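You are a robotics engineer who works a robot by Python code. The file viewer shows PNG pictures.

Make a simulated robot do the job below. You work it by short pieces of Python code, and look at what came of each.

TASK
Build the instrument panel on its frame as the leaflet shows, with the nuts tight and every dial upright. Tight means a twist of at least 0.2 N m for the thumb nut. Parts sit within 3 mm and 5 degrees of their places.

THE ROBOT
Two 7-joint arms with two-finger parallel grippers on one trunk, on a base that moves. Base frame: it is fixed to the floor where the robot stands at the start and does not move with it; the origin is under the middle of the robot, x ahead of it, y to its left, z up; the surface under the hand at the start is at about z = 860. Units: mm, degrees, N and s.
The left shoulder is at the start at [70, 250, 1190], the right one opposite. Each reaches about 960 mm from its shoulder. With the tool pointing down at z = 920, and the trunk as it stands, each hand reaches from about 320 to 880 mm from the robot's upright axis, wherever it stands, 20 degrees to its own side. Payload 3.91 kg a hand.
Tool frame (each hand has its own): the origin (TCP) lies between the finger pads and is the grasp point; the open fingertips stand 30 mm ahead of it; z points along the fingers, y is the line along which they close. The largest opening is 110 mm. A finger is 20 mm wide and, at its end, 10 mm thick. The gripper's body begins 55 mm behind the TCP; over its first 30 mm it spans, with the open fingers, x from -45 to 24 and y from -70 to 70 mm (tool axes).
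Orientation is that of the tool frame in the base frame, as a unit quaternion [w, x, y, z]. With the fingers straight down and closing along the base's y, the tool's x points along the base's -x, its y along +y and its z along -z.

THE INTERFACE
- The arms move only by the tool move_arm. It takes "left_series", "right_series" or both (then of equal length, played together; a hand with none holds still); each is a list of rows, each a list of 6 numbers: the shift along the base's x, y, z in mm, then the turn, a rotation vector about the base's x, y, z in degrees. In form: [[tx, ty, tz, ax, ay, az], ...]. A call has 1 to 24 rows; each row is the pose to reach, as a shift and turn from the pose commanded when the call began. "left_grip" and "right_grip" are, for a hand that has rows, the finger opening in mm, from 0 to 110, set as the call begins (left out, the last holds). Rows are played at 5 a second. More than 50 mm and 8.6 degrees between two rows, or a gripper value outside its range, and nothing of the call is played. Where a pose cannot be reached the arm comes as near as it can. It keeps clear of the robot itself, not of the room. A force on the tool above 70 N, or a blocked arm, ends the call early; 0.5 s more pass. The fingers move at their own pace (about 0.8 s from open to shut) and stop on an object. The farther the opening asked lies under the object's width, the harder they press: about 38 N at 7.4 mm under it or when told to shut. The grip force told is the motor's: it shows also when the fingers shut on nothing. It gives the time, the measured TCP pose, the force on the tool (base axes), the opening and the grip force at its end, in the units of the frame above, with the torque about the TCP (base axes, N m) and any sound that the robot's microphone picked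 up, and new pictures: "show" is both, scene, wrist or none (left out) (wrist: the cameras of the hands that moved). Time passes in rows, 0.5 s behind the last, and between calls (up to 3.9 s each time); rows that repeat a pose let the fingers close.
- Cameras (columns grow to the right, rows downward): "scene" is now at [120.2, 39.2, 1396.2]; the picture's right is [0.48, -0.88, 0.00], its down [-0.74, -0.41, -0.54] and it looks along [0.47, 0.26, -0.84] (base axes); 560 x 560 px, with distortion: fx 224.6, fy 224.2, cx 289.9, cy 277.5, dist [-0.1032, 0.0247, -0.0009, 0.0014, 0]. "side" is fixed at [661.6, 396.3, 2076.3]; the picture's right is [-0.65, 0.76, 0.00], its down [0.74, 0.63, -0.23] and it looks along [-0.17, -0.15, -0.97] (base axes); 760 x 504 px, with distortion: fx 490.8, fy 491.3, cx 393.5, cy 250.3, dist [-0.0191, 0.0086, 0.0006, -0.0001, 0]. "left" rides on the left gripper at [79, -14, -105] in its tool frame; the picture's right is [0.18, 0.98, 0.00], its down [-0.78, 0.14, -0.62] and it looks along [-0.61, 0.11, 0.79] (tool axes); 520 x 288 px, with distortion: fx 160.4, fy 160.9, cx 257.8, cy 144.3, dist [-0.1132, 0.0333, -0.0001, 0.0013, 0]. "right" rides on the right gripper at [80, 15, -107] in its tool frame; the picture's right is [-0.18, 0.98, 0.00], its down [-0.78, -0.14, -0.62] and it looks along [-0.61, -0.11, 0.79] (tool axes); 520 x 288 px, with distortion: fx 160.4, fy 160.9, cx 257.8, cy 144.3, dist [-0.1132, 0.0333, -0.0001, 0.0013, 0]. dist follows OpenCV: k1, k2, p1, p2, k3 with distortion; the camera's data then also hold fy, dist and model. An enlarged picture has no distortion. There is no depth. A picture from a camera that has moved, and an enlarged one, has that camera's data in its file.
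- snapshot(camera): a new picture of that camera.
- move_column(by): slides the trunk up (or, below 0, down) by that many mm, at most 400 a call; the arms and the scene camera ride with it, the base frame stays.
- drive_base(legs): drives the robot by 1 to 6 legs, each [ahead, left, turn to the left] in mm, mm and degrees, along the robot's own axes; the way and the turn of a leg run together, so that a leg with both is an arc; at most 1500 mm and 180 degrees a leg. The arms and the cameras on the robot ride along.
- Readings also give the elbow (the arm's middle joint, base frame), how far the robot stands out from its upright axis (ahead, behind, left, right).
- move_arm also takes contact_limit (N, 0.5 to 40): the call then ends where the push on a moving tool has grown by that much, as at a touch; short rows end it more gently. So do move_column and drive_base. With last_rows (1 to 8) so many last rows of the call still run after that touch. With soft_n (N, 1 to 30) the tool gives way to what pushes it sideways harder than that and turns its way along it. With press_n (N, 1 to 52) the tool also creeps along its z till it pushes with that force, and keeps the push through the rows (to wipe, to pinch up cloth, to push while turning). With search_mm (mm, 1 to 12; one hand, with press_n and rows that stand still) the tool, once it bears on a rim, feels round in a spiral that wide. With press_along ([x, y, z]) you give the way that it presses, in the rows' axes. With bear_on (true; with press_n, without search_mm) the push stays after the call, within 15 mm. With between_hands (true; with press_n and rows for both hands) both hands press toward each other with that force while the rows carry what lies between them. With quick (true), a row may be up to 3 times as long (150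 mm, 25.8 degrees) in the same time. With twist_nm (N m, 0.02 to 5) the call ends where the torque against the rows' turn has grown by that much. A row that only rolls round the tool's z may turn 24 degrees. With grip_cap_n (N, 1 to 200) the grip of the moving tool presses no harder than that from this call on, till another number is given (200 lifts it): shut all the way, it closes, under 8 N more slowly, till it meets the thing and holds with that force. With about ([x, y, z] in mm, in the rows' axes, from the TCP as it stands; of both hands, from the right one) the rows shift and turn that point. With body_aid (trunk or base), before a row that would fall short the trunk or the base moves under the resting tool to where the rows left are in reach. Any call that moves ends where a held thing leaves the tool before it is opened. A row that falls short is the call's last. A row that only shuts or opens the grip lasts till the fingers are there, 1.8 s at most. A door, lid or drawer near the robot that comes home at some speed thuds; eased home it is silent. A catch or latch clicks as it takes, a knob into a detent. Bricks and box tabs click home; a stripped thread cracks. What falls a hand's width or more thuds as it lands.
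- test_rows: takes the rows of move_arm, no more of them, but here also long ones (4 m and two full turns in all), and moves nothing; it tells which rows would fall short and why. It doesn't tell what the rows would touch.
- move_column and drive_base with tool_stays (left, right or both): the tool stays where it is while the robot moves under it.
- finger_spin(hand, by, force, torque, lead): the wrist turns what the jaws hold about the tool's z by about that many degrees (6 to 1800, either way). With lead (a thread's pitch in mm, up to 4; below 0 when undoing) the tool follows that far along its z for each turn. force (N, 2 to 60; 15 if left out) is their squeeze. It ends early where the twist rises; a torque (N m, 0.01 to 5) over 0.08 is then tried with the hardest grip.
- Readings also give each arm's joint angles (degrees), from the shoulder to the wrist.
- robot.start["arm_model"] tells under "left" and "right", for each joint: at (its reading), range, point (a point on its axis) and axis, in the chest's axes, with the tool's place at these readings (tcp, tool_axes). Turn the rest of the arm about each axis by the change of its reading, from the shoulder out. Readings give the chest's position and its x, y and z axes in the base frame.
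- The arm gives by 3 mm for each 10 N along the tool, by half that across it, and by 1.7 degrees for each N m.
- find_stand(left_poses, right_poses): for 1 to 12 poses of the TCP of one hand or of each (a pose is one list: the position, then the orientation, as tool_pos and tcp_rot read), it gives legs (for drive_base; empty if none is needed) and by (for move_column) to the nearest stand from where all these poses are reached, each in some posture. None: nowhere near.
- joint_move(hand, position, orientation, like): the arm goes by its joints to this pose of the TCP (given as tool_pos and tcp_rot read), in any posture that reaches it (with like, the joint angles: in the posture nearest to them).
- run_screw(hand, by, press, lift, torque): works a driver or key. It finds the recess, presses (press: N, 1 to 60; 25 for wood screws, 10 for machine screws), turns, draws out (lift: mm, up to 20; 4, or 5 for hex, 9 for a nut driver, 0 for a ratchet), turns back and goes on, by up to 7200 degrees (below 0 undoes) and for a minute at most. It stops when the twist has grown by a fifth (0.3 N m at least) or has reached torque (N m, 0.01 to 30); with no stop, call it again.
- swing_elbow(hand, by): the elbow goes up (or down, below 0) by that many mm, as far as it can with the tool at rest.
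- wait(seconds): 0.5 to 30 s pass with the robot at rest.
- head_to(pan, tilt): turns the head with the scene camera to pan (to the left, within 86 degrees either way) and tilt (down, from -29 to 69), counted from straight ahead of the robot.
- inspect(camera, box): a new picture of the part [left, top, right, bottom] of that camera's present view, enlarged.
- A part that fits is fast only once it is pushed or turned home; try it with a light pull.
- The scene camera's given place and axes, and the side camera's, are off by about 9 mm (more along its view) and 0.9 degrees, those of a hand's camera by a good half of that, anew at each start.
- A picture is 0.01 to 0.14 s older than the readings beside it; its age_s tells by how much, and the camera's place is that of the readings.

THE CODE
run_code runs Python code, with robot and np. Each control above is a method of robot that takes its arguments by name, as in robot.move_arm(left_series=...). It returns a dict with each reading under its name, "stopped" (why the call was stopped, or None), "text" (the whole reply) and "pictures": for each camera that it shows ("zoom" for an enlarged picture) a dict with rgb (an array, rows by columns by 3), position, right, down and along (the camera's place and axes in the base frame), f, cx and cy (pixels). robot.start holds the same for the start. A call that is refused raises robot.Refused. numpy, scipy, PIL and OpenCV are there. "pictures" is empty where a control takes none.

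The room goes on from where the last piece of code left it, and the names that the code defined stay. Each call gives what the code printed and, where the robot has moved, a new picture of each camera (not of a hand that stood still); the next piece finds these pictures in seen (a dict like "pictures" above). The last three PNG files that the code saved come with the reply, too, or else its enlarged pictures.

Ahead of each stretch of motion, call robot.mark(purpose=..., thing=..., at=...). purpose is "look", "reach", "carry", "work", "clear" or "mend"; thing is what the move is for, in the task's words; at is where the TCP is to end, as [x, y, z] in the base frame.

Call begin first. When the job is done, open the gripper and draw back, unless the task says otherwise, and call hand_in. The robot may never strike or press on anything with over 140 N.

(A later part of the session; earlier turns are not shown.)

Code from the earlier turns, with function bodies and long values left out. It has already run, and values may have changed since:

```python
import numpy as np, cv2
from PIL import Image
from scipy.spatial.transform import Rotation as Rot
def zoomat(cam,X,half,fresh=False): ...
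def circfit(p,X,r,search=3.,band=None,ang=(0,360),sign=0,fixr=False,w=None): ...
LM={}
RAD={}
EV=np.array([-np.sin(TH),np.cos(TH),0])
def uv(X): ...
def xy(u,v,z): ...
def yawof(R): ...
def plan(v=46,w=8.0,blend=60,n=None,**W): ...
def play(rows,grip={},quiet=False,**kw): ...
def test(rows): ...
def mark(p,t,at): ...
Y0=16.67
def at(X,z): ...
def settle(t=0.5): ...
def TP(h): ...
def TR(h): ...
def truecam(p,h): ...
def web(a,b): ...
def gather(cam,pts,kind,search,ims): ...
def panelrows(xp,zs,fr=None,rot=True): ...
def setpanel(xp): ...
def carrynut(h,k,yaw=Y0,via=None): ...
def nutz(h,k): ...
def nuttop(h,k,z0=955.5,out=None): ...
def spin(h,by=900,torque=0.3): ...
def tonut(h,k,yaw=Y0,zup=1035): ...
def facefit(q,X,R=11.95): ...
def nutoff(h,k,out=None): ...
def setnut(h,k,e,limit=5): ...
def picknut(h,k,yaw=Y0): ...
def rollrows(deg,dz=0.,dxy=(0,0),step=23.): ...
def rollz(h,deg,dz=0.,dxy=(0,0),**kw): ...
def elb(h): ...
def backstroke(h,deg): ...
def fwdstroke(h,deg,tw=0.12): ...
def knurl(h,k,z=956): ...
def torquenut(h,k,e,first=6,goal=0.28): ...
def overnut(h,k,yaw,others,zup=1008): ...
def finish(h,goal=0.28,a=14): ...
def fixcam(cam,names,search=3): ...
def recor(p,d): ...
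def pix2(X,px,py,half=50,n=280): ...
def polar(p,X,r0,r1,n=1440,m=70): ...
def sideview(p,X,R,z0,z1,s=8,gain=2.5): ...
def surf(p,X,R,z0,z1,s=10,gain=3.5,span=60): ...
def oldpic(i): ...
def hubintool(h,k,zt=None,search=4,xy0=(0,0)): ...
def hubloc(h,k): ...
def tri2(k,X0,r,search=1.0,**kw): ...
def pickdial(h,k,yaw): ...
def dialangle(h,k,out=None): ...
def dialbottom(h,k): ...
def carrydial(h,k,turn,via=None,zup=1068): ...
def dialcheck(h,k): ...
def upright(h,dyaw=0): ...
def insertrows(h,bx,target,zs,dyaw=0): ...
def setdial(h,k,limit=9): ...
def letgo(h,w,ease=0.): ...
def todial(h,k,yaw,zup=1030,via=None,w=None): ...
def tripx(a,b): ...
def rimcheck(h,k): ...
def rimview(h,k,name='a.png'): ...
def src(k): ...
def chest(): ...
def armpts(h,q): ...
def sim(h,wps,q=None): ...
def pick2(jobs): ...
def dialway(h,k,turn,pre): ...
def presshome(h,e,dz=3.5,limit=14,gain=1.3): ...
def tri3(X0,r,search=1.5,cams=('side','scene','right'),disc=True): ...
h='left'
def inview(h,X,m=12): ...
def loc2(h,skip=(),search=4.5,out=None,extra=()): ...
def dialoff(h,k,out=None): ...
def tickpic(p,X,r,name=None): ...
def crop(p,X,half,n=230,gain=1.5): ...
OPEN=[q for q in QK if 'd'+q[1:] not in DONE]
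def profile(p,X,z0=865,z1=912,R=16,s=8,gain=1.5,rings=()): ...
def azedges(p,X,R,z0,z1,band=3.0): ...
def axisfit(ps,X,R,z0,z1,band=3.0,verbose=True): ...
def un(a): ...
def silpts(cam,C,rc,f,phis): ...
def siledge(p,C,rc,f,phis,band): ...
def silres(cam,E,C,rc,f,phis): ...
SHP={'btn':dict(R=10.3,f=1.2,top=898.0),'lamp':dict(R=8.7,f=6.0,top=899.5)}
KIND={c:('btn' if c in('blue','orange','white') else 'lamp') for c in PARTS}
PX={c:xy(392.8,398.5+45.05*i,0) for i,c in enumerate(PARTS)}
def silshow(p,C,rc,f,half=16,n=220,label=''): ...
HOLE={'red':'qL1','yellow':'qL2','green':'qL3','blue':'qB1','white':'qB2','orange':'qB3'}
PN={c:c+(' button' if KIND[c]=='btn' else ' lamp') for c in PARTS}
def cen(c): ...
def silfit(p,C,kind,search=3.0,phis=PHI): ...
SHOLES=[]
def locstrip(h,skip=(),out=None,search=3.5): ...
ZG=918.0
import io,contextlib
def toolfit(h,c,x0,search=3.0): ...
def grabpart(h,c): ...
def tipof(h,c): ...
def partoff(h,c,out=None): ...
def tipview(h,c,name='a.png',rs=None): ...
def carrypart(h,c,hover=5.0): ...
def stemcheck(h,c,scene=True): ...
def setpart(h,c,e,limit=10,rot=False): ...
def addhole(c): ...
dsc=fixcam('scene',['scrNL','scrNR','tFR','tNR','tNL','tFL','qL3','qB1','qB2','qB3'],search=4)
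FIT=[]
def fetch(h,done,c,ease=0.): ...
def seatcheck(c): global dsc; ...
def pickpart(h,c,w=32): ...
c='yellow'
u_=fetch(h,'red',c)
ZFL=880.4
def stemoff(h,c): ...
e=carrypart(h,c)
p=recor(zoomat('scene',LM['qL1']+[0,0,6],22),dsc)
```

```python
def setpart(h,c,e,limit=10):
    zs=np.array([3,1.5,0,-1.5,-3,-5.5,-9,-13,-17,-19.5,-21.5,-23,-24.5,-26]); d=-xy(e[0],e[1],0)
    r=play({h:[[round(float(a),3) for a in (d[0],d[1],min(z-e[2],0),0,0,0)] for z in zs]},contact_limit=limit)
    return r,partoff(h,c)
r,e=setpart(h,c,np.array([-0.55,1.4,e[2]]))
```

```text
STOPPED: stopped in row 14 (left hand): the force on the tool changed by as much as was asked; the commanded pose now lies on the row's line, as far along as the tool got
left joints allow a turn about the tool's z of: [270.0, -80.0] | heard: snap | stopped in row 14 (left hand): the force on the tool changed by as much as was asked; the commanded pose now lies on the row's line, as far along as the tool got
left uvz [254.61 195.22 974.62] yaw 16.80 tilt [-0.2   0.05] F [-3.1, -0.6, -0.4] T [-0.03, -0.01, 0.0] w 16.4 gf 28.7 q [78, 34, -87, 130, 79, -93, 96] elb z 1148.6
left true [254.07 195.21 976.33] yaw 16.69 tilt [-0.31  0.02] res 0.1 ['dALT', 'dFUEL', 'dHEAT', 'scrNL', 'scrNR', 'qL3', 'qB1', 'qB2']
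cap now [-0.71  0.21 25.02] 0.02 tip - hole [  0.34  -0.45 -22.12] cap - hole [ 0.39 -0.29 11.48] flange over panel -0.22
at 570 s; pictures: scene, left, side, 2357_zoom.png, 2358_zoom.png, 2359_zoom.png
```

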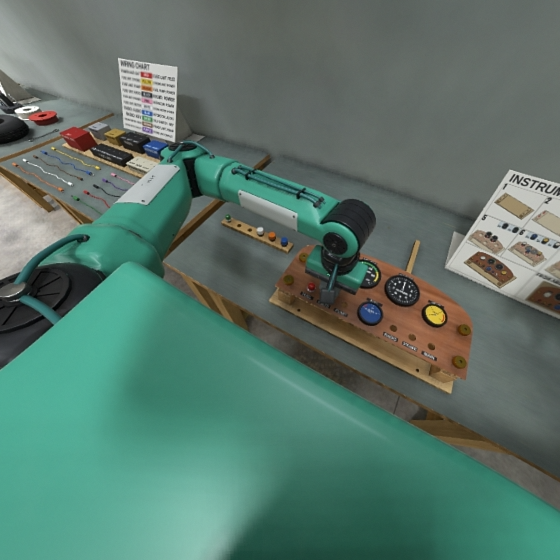

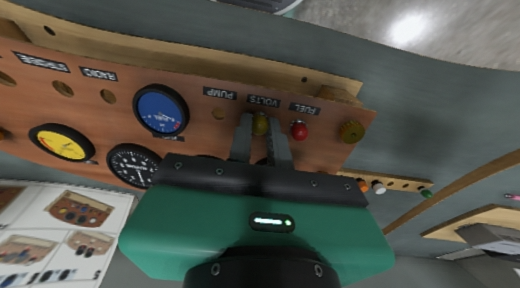

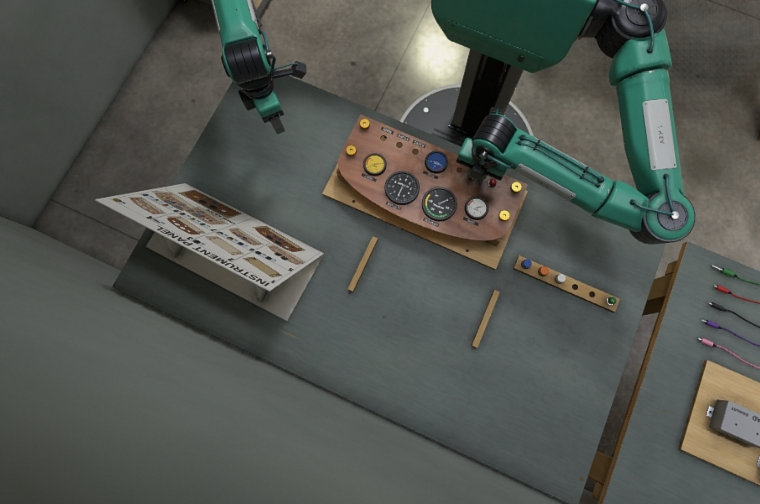

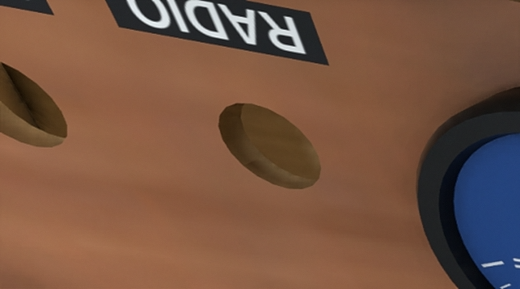

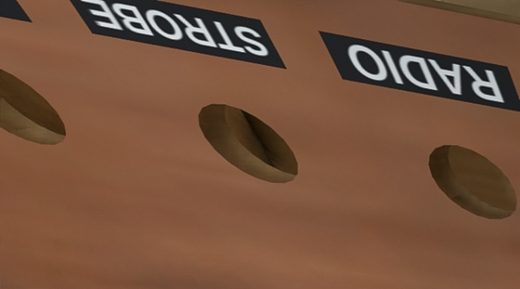

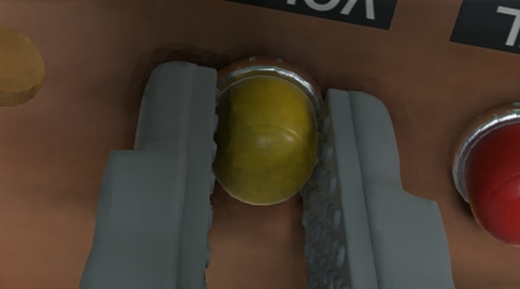

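```python
def newhole(cc): LM['h_'+cc]=at(PX[cc],872.4); RAD['h_'+cc]=7.75 if KIND[cc]=='lamp' else 8.75; SHOLES.append('h_'+cc)
newhole('yellow')
c='green'; u_=fetch(h,'yellow',c); seatcheck('yellow')
if len(u_)>=3 and pickpart(h,c):
    e=carrypart(h,c); e2,res=stemoff(h,c); tipview(h,c,rs=6.0)
```

```text
left joints allow a turn about the tool's z of: [270.0, -80.0]
left uvz [254.58 194.89 976.02] yaw 16.82 tilt [-0.17  0.06] F [0.4, -0.6, -0.3] T [0.01, -0.02, 0.04] w 31.7 gf 0.1 q [78, 34, -87, 130, 79, -93, 96] elb z 1147.9
every row is in reach
left joints allow a turn about the tool's z of: [190.0, -150.0]
left uvz [393.16 623.19 944.98] yaw 16.65 tilt [ 0.19 -0.21] F [0.0, -1.0, 0.3] T [-0.01, 0.0, 0.03] w 31.7 gf 0.1 q [70, 76, -80, 98, 84, -82, 22] elb z 1191.0
left true [393.22 623.14 945.04] yaw 16.72 tilt [ 0.08 -0.1 ] res 0.05 ['blue', 'orange', 'white', 'green', 'h_red', 'h_yellow']
yellow cap - seat [ 0.01 -0.02  0.49] [np.float64(0.03), np.float64(0.06)]
left joints allow a turn about the tool's z of: [190.0, -150.0]
left uvz [392.64 623.91 916.62] yaw 16.34 tilt [-0.01 -0.1 ] F [0.3, -0.8, 0.1] T [-0.02, 0.03, -0.01] w 31.7 gf 0.2 q [74, 76, -87, 98, 84, -78, 22] elb z 1188.0
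left true [391.85 623.32 918.16] yaw 16.24 tilt [ 0.06 -0.  ] res 0.07 ['blue', 'orange', 'white', 'green', 'h_red', 'h_yellow']
off [-0.95 -0.18  0.16]
left joints allow a turn about the tool's z of: [190.0, -150.0]
left uvz [392.88 623.68 916.52] yaw 16.35 tilt [-0.04 -0.04] F [0.0, 0.6, -0.4] T [0.01, -0.02, 0.04] w 16.6 gf 28.3 q [74, 76, -87, 98, 84, -78, 22] elb z 1190.5
left true [392.09 623.03 917.68] yaw 16.25 tilt [ 0.01 -0.03] res 0.03 ['blue', 'orange', 'white', 'h_red', 'h_yellow']
cap in tool: expected [-0.69  0.48 25.58] seen [-0.68  0.26 25.58] 0.03 -0.01
every row is in reach
left joints allow a turn about the tool's z of: [270.0, -70.0]
left uvz [ 254.33  153.   1001.61] yaw 16.74 tilt [ 0.04 -0.06] F [-0.5, 0.4, -0.7] T [0.02, -0.02, 0.01] w 16.6 gf 28.1 q [81, 27, -86, 127, 83, -94, 100] elb z 1167.5
left true [ 252.96  152.03 1003.28] yaw 16.66 tilt [ 0.09 -0.17] res 0.1 ['dFUEL', 'dHEAT', 'scrNL', 'scrNR', 'tFR', 'qB1', 'qB2', 'qB3']
cap now [-0.76  0.04 25.58] 0.02 tip - hole [-0.23  1.09  4.26] cap - hole [-0.32  1.07 37.86] flange over panel 26.16
 rim - model [ 0.08 -0.19] res 0.05 ; sides -0.18 r 7.08 -> rim - hole [-0.15  0.89]
at 582 s; pictures: scene, left, side, c.png, b.png, a.png
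```

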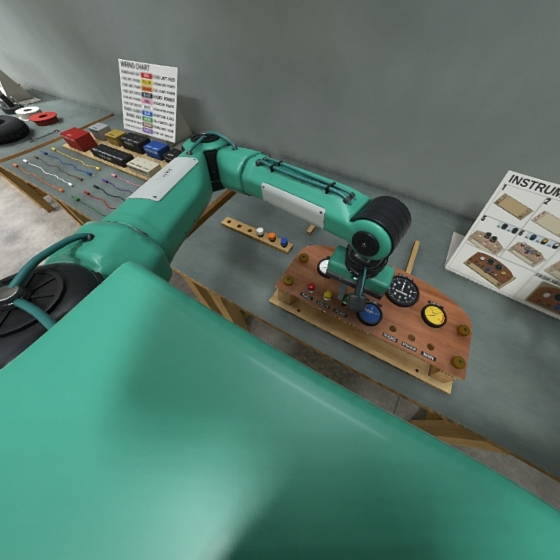

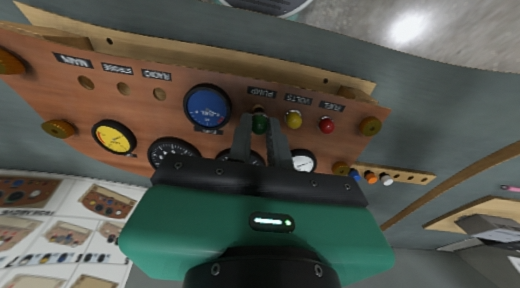

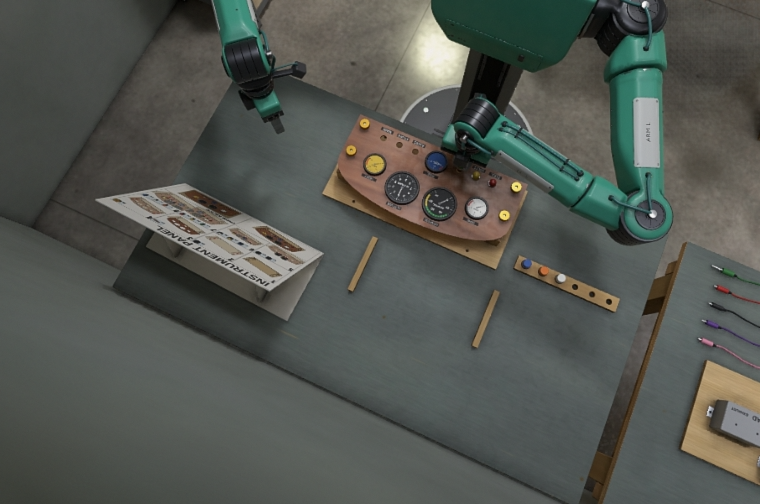

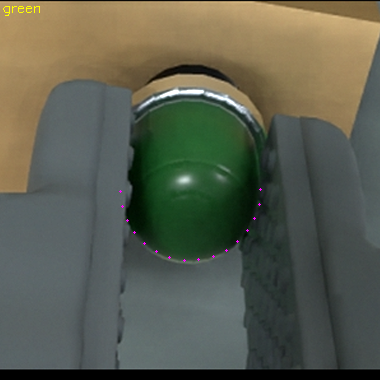

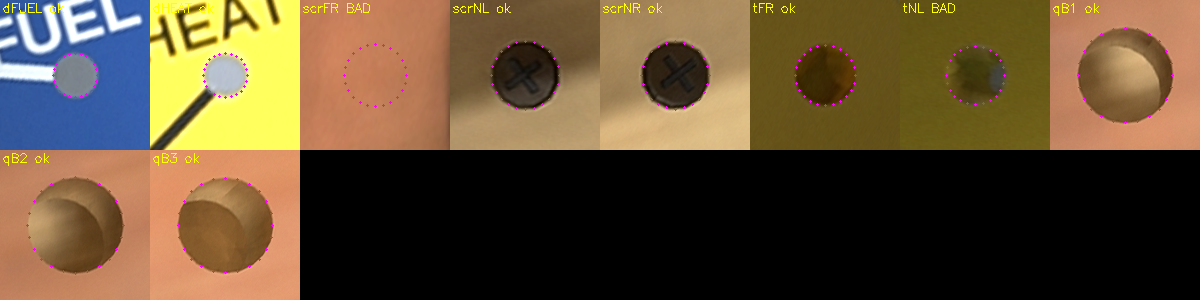

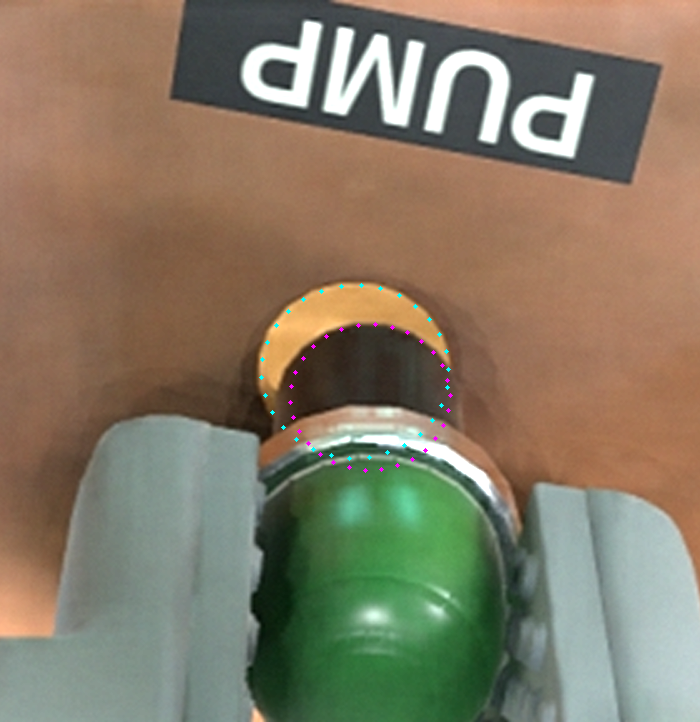

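```python
r,e=setpart(h,c,e2)
p=robot.inspect(camera='scene',box=[455,240,535,300])['pictures']['zoom']; Image.fromarray(cv2.resize(np.clip(p['rgb']*1.4,0,255).astype(np.uint8),None,fx=1.8,fy=1.8,interpolation=cv2.INTER_CUBIC)).save('a.png')
p=robot.inspect(camera='left',box=[70,180,150,235])['pictures']['zoom']; Image.fromarray(cv2.resize(np.clip(p['rgb'][::-1,::-1]*1.6,0,255).astype(np.uint8),None,fx=2,fy=2,interpolation=cv2.INTER_CUBIC)).save('b.png')
```

```text
left joints allow a turn about the tool's z of: [270.0, -80.0] | heard: snap
left uvz [253.41 151.23 976.88] yaw 16.75 tilt [ 0.17 -0.14] F [-2.8, 1.3, 8.9] T [0.03, 0.08, -0.03] w 16.6 gf 27.7 q [79, 26, -89, 126, 79, -93, 100] elb z 1150.2
left true [253.01 151.08 977.3 ] yaw 16.68 tilt [ 0.05 -0.14] res 0.14 ['dFUEL', 'dHEAT', 'scrNL', 'scrNR', 'tFR', 'qB1', 'qB2', 'qB3']
cap now [-1.27  0.21 25.58] 0.02 tip - hole [ -0.22   0.1  -21.71] cap - hole [-0.29  0.1  11.89] flange over panel 0.19
at 585 s; pictures: scene, left, side, a.png, b.png
```

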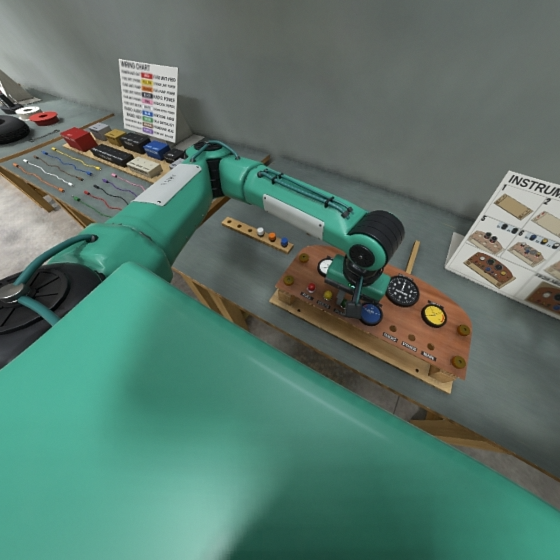

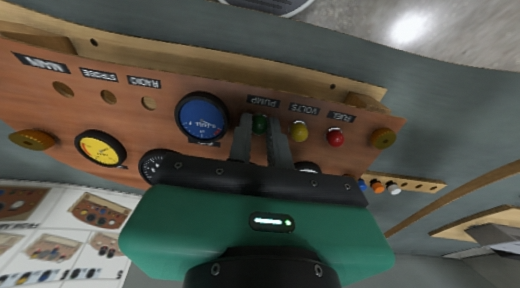

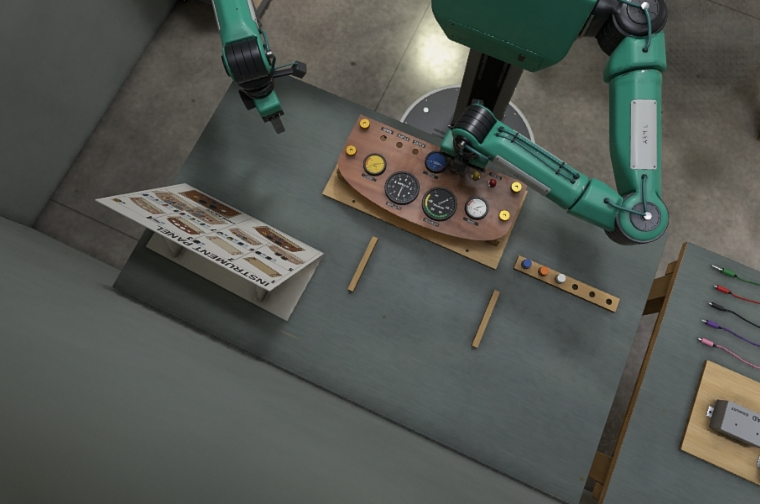

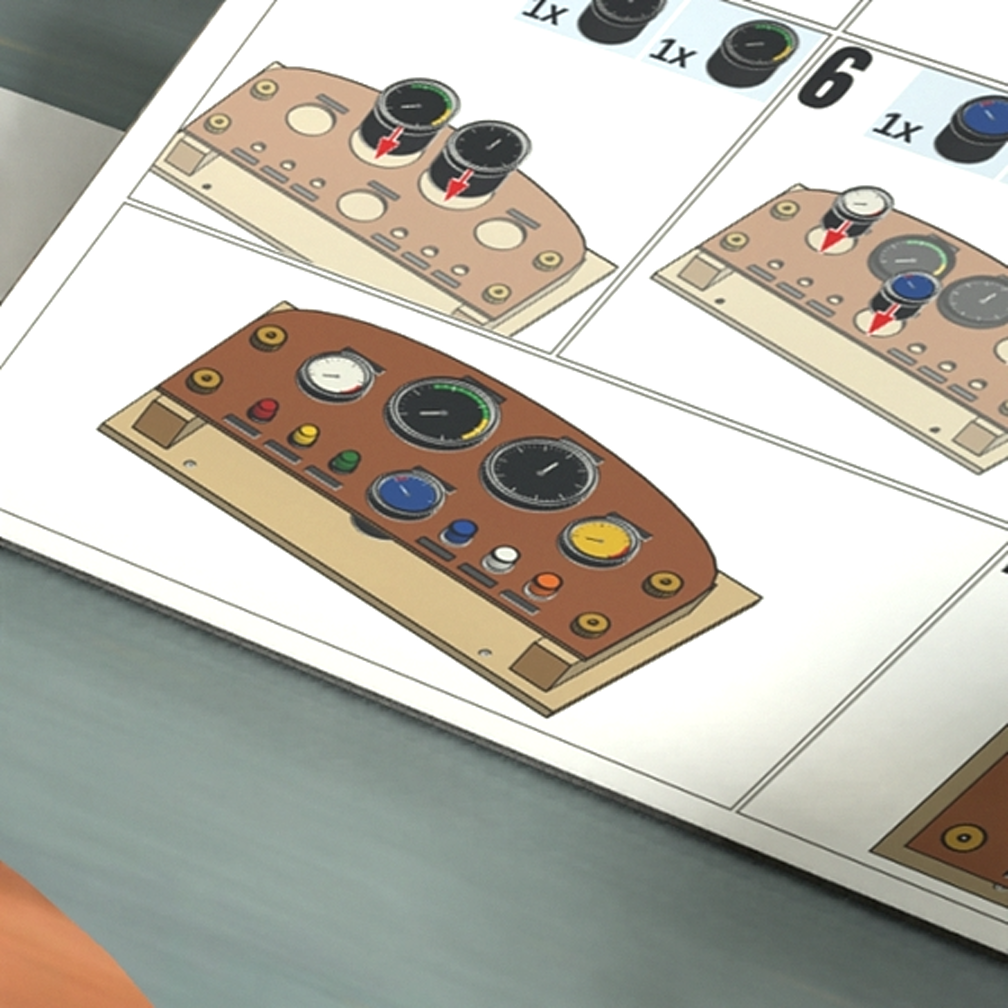

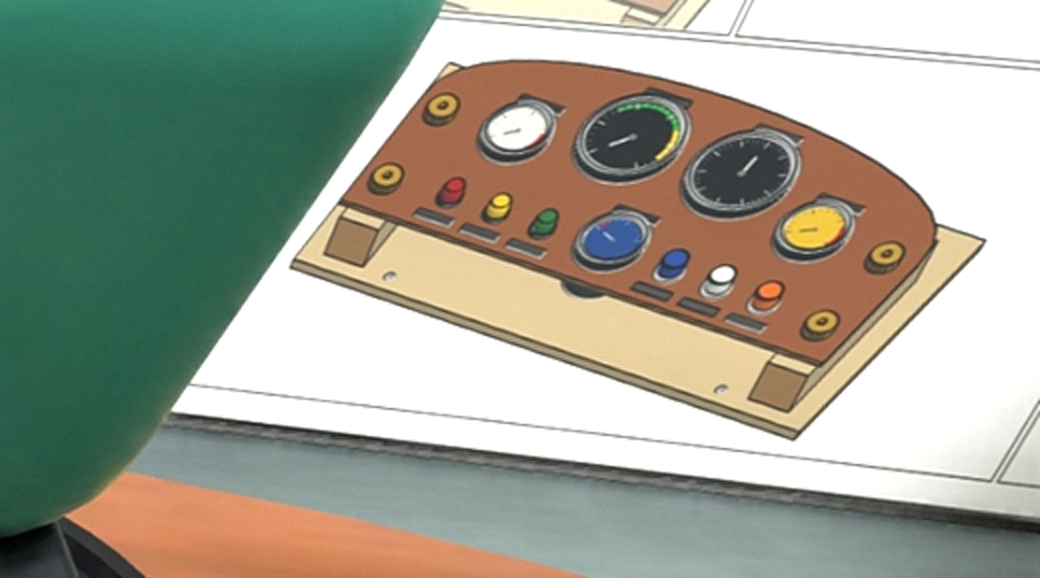

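```python
newhole('green'); ZG=919.8
c='blue'; u_=fetch(h,'green',c,ease=2.5); seatcheck('green')
if len(u_)>=3 and pickpart(h,c):
    e=carrypart(h,c); e2,res=stemoff(h,c); tipview(h,c,rs=7.0)
```

```text
left joints allow a turn about the tool's z of: [270.0, -80.0]
left uvz [255.03 151.7  974.93] yaw 16.70 tilt [ 0.15 -0.02] F [-0.3, 0.6, -0.6] T [-0.01, 0.0, 0.0] w 31.6 gf 0.0 q [78, 26, -89, 126, 79, -93, 100] elb z 1150.2
every row is in reach
left joints allow a turn about the tool's z of: [220.0, -120.0]
left uvz [392.19 396.72 946.37] yaw 16.74 tilt [-0.16  0.02] F [-0.8, 0.3, 0.3] T [-0.02, 0.02, 0.01] w 31.6 gf 0.1 q [76, 58, -86, 112, 80, -86, 55] elb z 1170.1
left true [391.27 396.67 947.39] yaw 16.74 tilt [-0.18 -0.01] res 0.07 ['blue', 'orange', 'white', 'h_red', 'h_yellow', 'h_green']
green cap - seat [ 0.08 -0.15 -0.03] [np.float64(0.06), np.float64(0.06)]
left joints allow a turn about the tool's z of: [220.0, -120.0]
left uvz [393.55 399.12 918.81] yaw 16.68 tilt [-0.18  0.14] F [-0.8, -0.6, -0.9] T [0.01, -0.03, 0.02] w 31.6 gf 0.1 q [73, 57, -86, 110, 78, -83, 54] elb z 1162.1
left true [393.12 399.23 919.33] yaw 16.76 tilt [-0.16  0.12] res 0.09 ['blue', 'orange', 'white', 'h_red', 'h_yellow', 'h_green']
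off [ 0.32  0.73 -0.47]
left joints allow a turn about the tool's z of: [220.0, -120.0]
left uvz [393.28 400.52 917.67] yaw 16.73 tilt [-0.07  0.15] F [0.6, -0.5, 0.4] T [-0.03, 0.01, 0.03] w 19.4 gf 30.4 q [73, 57, -86, 110, 78, -83, 54] elb z 1158.7
left true [393.4  399.47 918.55] yaw 16.69 tilt [-0.18  0.16] res 0.05 ['orange', 'white', 'h_red', 'h_yellow', 'h_green']
cap in tool: expected [ 0.52 -0.92 21.91] seen [ 0.58  0.12 21.91] 0.04 -0.0
every row is in reach
left joints allow a turn about the tool's z of: [270.0, -70.0]
left uvz [ 253.5    32.15 1005.64] yaw 16.86 tilt [ 0.28 -0.37] F [0.1, 0.3, 0.1] T [0.02, 0.02, -0.01] w 19.4 gf 30.2 q [84, 8, -88, 114, 84, -94, 106] elb z 1176.8
left true [ 252.79   31.21 1005.66] yaw 16.72 tilt [ 0.2  -0.34] res 0.11 ['dFUEL', 'scrNL', 'scrNR', 'tFR', 'tNL', 'tFL', 'qB2', 'qB3']
cap now [ 0.44  0.13 21.91] 0.04 tip - hole [-0.99  0.3   5.78] cap - hole [-1.38  0.15 43.92] flange over panel 27.68
 rim - model [ 0.06 -0.71] res 0.06 ; sides -0.17 r 8.01 -> rim - hole [-0.93 -0.42]
at 597 s; pictures: scene, left, side, c.png, b.png, a.png
```

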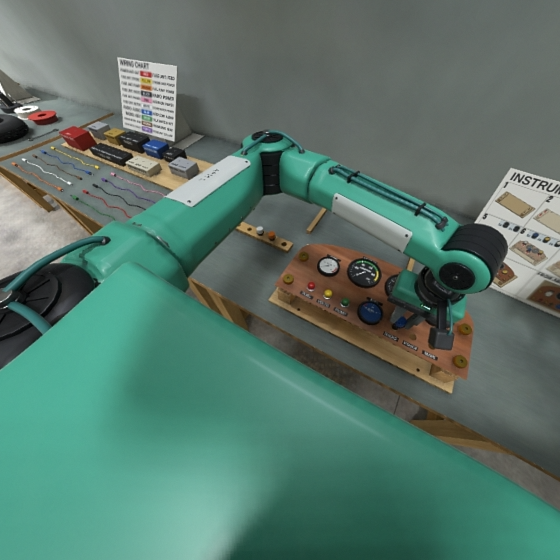

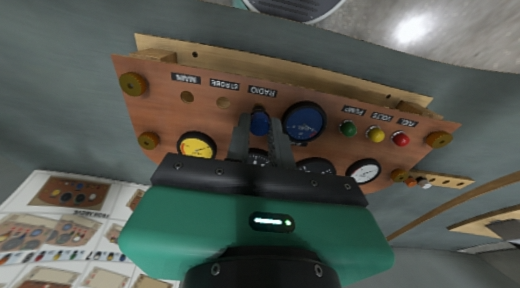

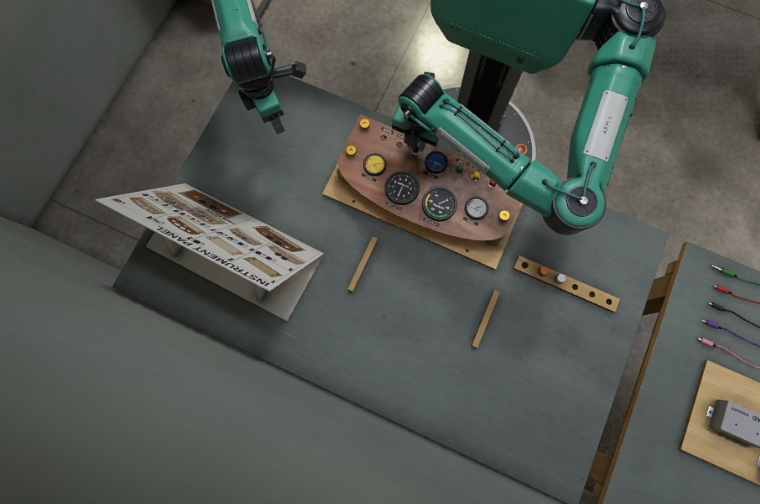

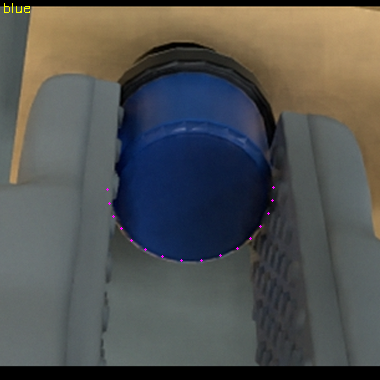

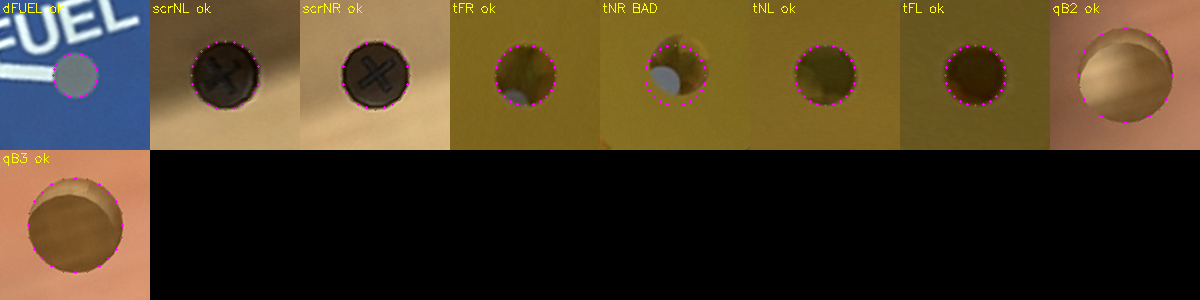

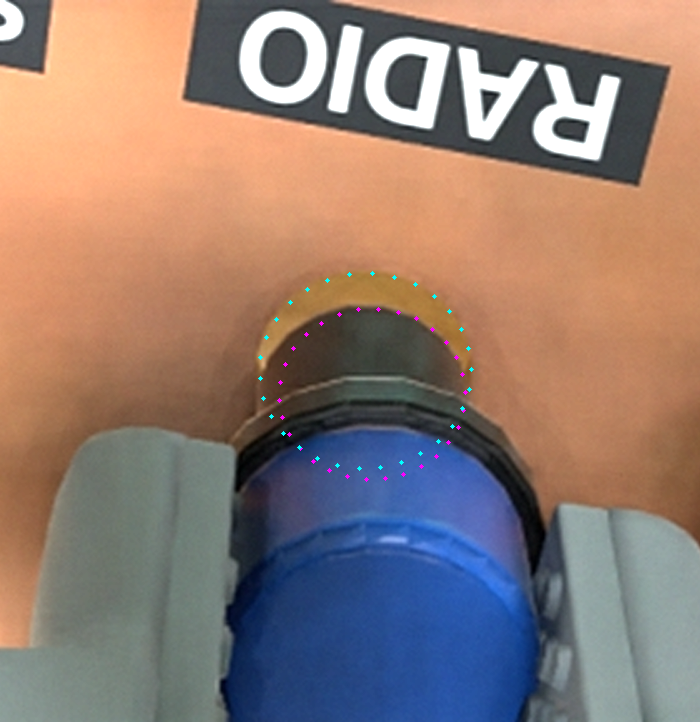

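```python
r,e=setpart(h,c,np.array([-0.95,0.0,e[2]]))
```

```text
STOPPED: stopped in row 14 (left hand): the force on the tool changed by as much as was asked; the commanded pose now lies on the row's line, as far along as the tool got
left joints allow a turn about the tool's z of: [270.0, -70.0] | heard: snap | stopped in row 14 (left hand): the force on the tool changed by as much as was asked; the commanded pose now lies on the row's line, as far along as the tool got
left uvz [253.89  30.52 976.94] yaw 16.80 tilt [ 0.46 -0.04] F [0.4, -1.0, -0.2] T [0.06, 0.08, 0.0] w 19.4 gf 30.3 q [82, 8, -90, 113, 82, -92, 105] elb z 1158.7
left true [254.09  30.95 977.88] yaw 16.71 tilt [ 0.38 -0.13] res 0.09 ['dRPM', 'dFUEL', 'scrNL', 'scrNR', 'tFR', 'tNL', 'tFL', 'qB2', 'qB3']
cap now [ 0.52  0.36 21.91] 0.04 tip - hole [  0.15   0.27 -21.99] cap - hole [-0.14 -0.03 16.15] flange over panel -0.09
at 601 s; pictures: scene, left, side, 2513_zoom.png, 2514_zoom.png, 2515_zoom.png
```

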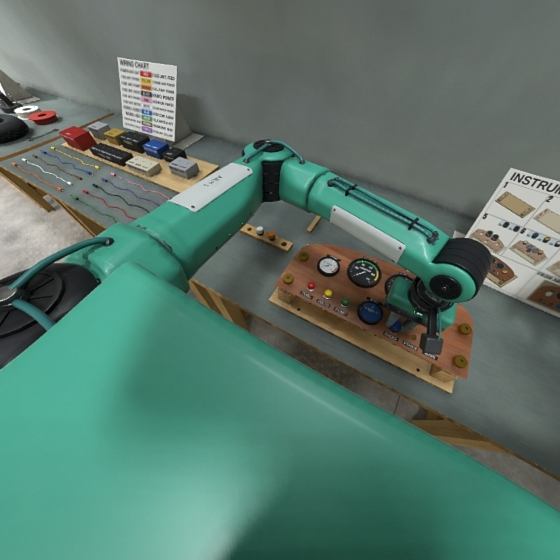

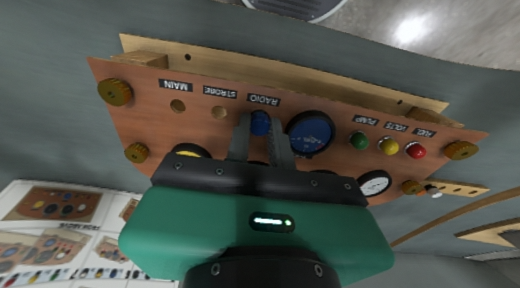

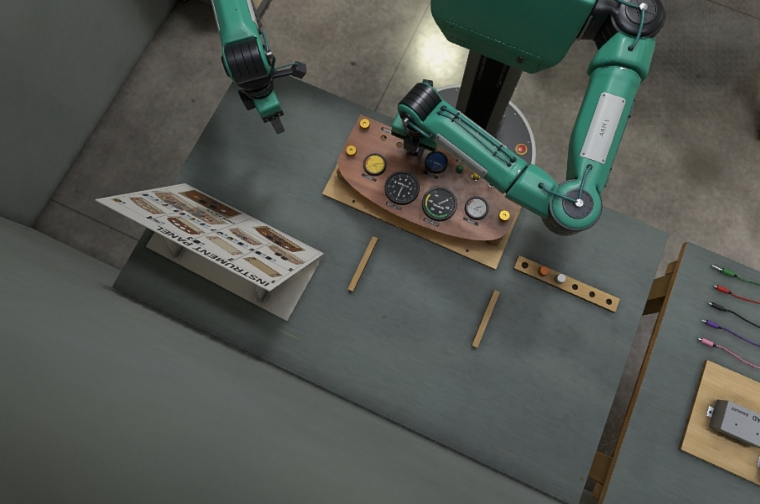

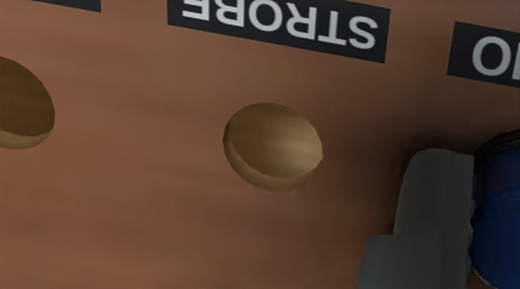

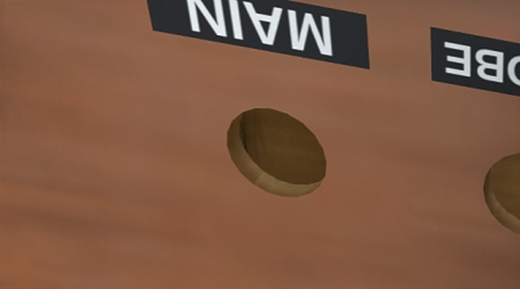

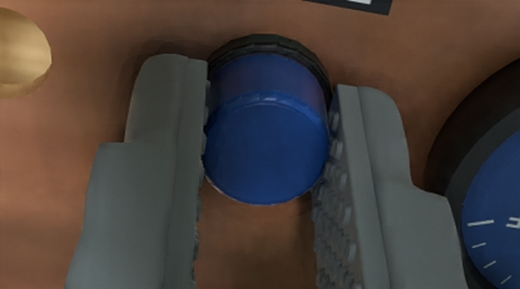

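```python
newhole('blue')
c='white'; u_=fetch(h,'blue',c); seatcheck('blue')
if len(u_)>=3 and pickpart(h,c):
    e=carrypart(h,c); e2,res=stemoff(h,c); tipview(h,c,rs=7.0)
```

```text
left joints allow a turn about the tool's z of: [270.0, -70.0]
left uvz [255.35  31.55 976.84] yaw 16.83 tilt [ 0.23 -0.16] F [0.4, 0.8, -0.6] T [-0.01, -0.02, -0.02] w 31.5 gf 0.1 q [82, 8, -90, 113, 81, -92, 105] elb z 1159.0
every row is in reach
left joints allow a turn about the tool's z of: [210.0, -130.0]
left uvz [392.74 487.47 947.55] yaw 16.68 tilt [-0.02 -0.13] F [-1.1, -0.3, -0.2] T [0.04, -0.01, 0.07] w 31.5 gf 0.0 q [76, 67, -86, 109, 82, -84, 42] elb z 1180.2
left true [392.43 486.37 947.37] yaw 16.64 tilt [-0.04 -0.23] res 0.16 ['orange', 'white', 'scrFL', 'h_red', 'h_yellow', 'h_green', 'h_blue']
blue cap - seat [-0.01 -0.02  0.15] [np.float64(0.02), np.float64(0.02)]
left joints allow a turn about the tool's z of: [210.0, -130.0]
left uvz [391.85 489.71 917.77] yaw 16.68 tilt [-0.03 -0.07] F [0.4, -0.6, 0.5] T [-0.02, 0.01, 0.0] w 31.5 gf 0.1 q [74, 67, -87, 108, 80, -81, 42] elb z 1170.3
left true [392.22 488.98 919.83] yaw 16.64 tilt [-0.13  0.01] res 0.13 ['orange', 'white', 'scrFL', 'h_red', 'h_yellow', 'h_green', 'h_blue']
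off [-0.58  0.48  0.03]
left joints allow a turn about the tool's z of: [210.0, -130.0]
left uvz [394.2  489.22 920.1 ] yaw 16.63 tilt [-0.09 -0.05] F [1.0, -1.0, 0.0] T [-0.03, -0.03, 0.03] w 19.5 gf 30.9 q [74, 67, -87, 108, 80, -81, 42] elb z 1174.5
left true [392.87 489.18 919.55] yaw 16.63 tilt [-0.2   0.17] res 0.08 ['orange', 'scrFL', 'h_red', 'h_yellow', 'h_green', 'h_blue']
cap in tool: expected [-0.02 -0.63 22.91] seen [-0.55  0.21 22.91] 0.04 0.0
every row is in reach
left joints allow a turn about the tool's z of: [270.0, -70.0]
left uvz [ 252.81  -12.59 1006.49] yaw 16.69 tilt [ 0.2  -0.13] F [-0.6, -0.4, -0.9] T [0.03, -0.01, -0.04] w 19.5 gf 30.7 q [86, 2, -89, 108, 86, -92, 106] elb z 1182.3
left true [ 251.79  -13.31 1005.23] yaw 16.67 tilt [ 0.18 -0.03] res 0.1 ['dRPM', 'dFUEL', 'scrNL', 'scrNR', 'tNL', 'tFL', 'qB3']
cap now [-0.56  0.07 22.91] 0.03 tip - hole [-0.99 -0.04  4.36] cap - hole [-1.2  -0.24 42.5 ] flange over panel 26.26
 rim - model [-0.26 -0.1 ] res 0.01 ; sides 0.06 r 8.14 -> rim - hole [-1.26 -0.14]
at 613 s; pictures: scene, left, side, c.png, b.png, a.png
```

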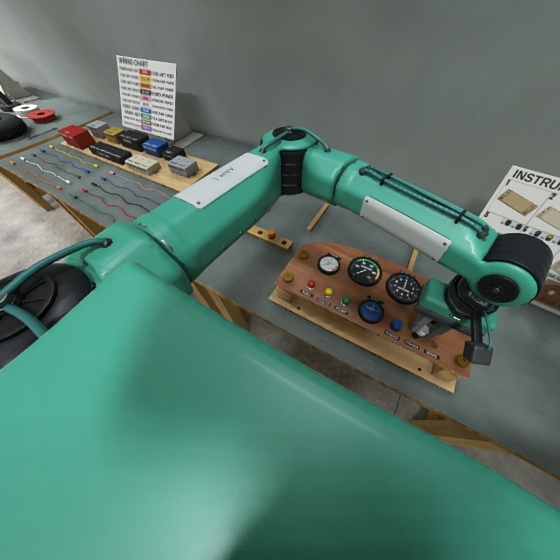

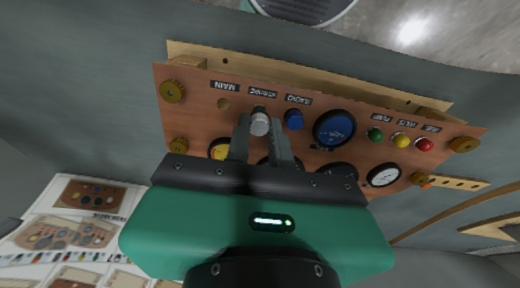

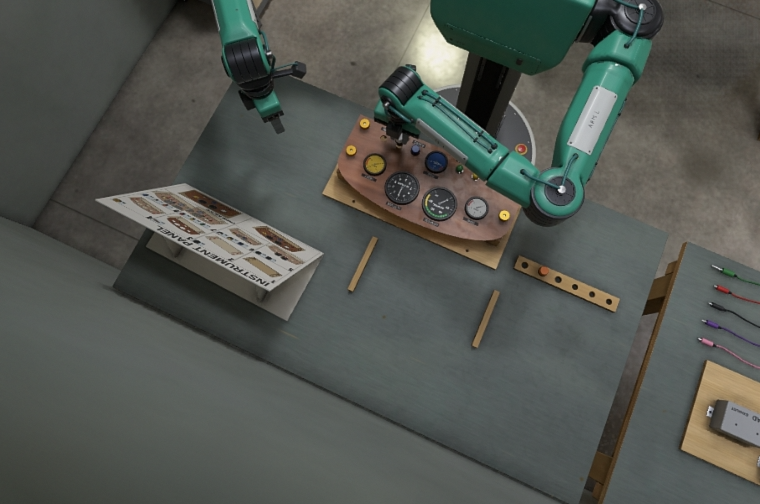

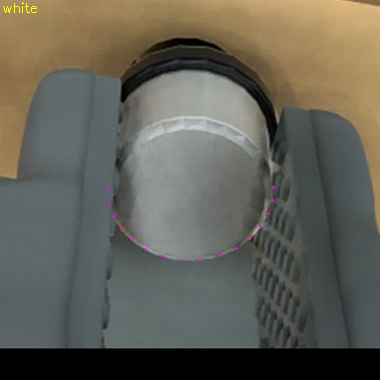

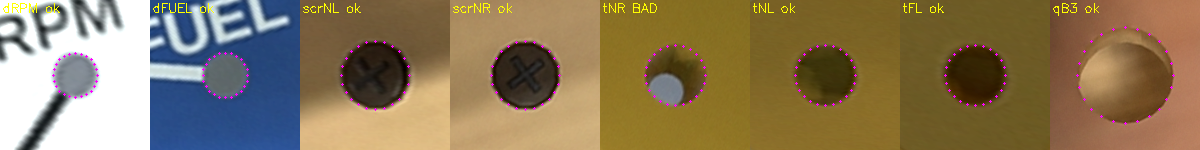

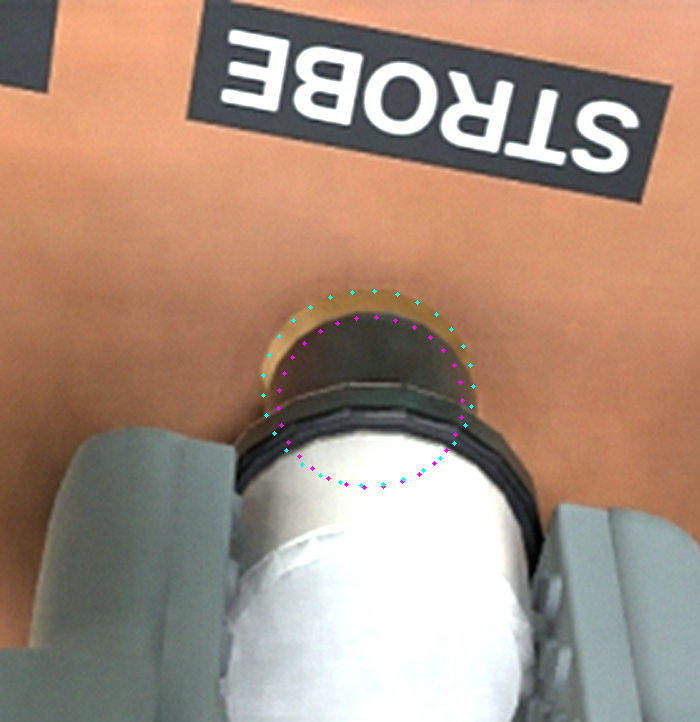

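```python
r,e=setpart(h,c,np.array([-1.1,-0.05,e[2]]))
```

```text
STOPPED: stopped in row 14 (left hand): the force on the tool changed by as much as was asked; the commanded pose now lies on the row's line, as far along as the tool got
left joints allow a turn about the tool's z of: [270.0, -70.0] | heard: snap | stopped in row 14 (left hand): the force on the tool changed by as much as was asked; the commanded pose now lies on the row's line, as far along as the tool got
left uvz [254.58 -12.65 979.2 ] yaw 16.75 tilt [-0.03 -0.1 ] F [-2.2, -1.0, -0.1] T [-0.04, 0.03, 0.02] w 19.5 gf 30.4 q [84, 2, -91, 107, 84, -91, 106] elb z 1168.7
left true [253.18 -12.89 978.93] yaw 16.65 tilt [-0.09 -0.01] res 0.07 ['dRPM', 'dFUEL', 'scrNL', 'scrNR', 'tNL', 'tFL', 'qB3']
cap now [-0.5   0.16 22.91] 0.04 tip - hole [  0.29   0.11 -21.94] cap - hole [ 0.16  0.08 16.2 ] flange over panel -0.04
at 617 s; pictures: scene, left, side, 2587_zoom.png, 2588_zoom.png, 2589_zoom.png
```

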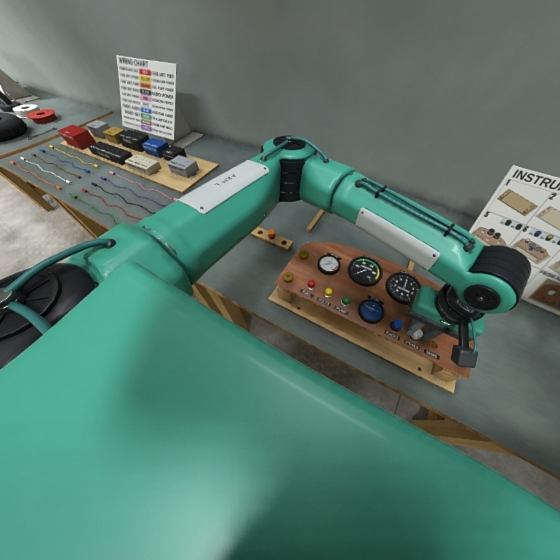

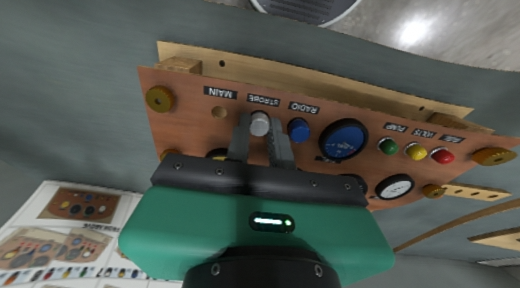

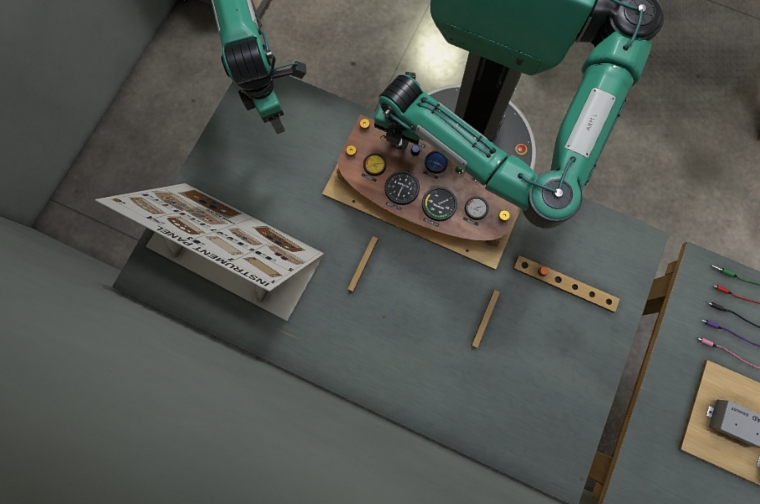

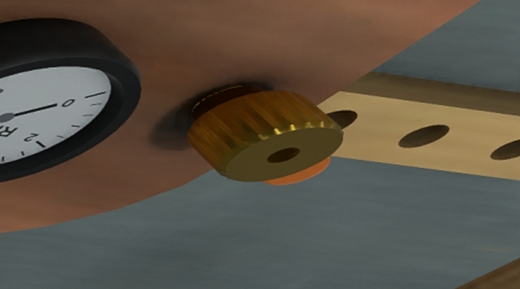

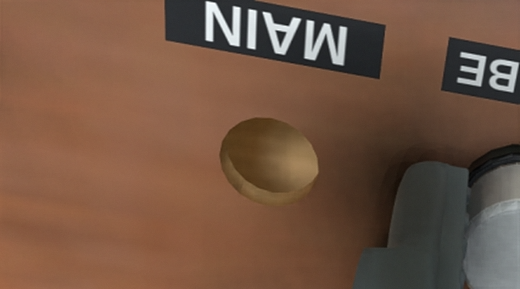

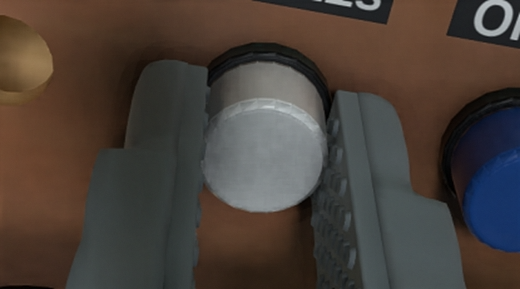

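```python
newhole('white')
c='orange'; u_=fetch(h,'white',c); seatcheck('white')
if len(u_)>=3 and pickpart(h,c):
    e=carrypart(h,c); e2,res=stemoff(h,c); tipview(h,c,rs=7.0)
```

```text
left joints allow a turn about the tool's z of: [270.0, -70.0]
left uvz [254.71 -12.96 977.86] yaw 16.70 tilt [0.03 0.13] F [-0.9, -0.2, 0.9] T [0.02, -0.01, 0.03] w 31.7 gf 0.1 q [84, 2, -91, 107, 84, -91, 106] elb z 1167.0
every row is in reach
left joints allow a turn about the tool's z of: [220.0, -120.0]
left uvz [391.86 445.2  946.36] yaw 16.70 tilt [ 0.11 -0.23] F [0.6, -0.1, 0.5] T [0.04, -0.01, 0.0] w 31.7 gf 0.0 q [83, 63, -91, 112, 84, -84, 49] elb z 1173.4
left true [391.78 444.65 947.4 ] yaw 16.64 tilt [ 0.01 -0.07] res 0.08 ['orange', 'scrFL', 'h_red', 'h_yellow', 'h_green', 'h_blue', 'h_white']
white cap - seat [-0.03  0.04  0.27] [np.float64(0.11), np.float64(0.02)]
left joints allow a turn about the tool's z of: [220.0, -120.0]
left uvz [392.12 443.25 916.53] yaw 16.66 tilt [ 0.08 -0.22] F [0.1, 0.2, -0.6] T [-0.04, 0.02, 0.01] w 31.7 gf 0.0 q [80, 62, -92, 110, 82, -82, 49] elb z 1164.3
left true [392.55 442.7  919.21] yaw 16.64 tilt [-0.05  0.02] res 0.12 ['orange', 'scrFL', 'h_red', 'h_yellow', 'h_green', 'h_blue', 'h_white']
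off [-0.25 -0.8  -0.59]
left joints allow a turn about the tool's z of: [220.0, -120.0]
left uvz [391.77 443.57 916.55] yaw 16.66 tilt [ 0.09 -0.15] F [0.2, 1.1, 0.0] T [0.03, -0.04, 0.01] w 19.6 gf 30.4 q [80, 62, -92, 110, 82, -82, 49] elb z 1164.3
left true [392.1  442.61 918.79] yaw 16.65 tilt [ 0.1 -0.2] res 0.07 ['scrFL', 'h_red', 'h_yellow', 'h_green', 'h_blue', 'h_white']
cap in tool: expected [-0.62  0.87 22.16] seen [-0.33  0.04 22.16] 0.03 0.01
every row is in reach
left joints allow a turn about the tool's z of: [270.0, -60.0]
left uvz [ 255.05  -57.79 1005.43] yaw 16.66 tilt [0.14 0.37] F [-0.1, 0.0, -1.2] T [-0.02, 0.01, -0.03] w 19.6 gf 30.0 q [90, -5, -90, 100, 90, -90, 105] elb z 1197.9
left true [ 253.77  -57.32 1004.93] yaw 16.66 tilt [0.03 0.33] res 0.08 ['dRPM', 'dFUEL', 'scrNL', 'scrNR', 'tNL', 'tFL']
cap now [-0.54  0.17 22.16] 0.04 tip - hole [ 0.19 -0.38  4.81] cap - hole [ 0.54 -0.43 42.95] flange over panel 26.71
 rim - model [ 0.15 -0.15] res 0.0 ; sides 0.28 r 7.78 -> rim - hole [ 0.33 -0.52]
at 628 s; pictures: scene, left, side, c.png, b.png, a.png
```

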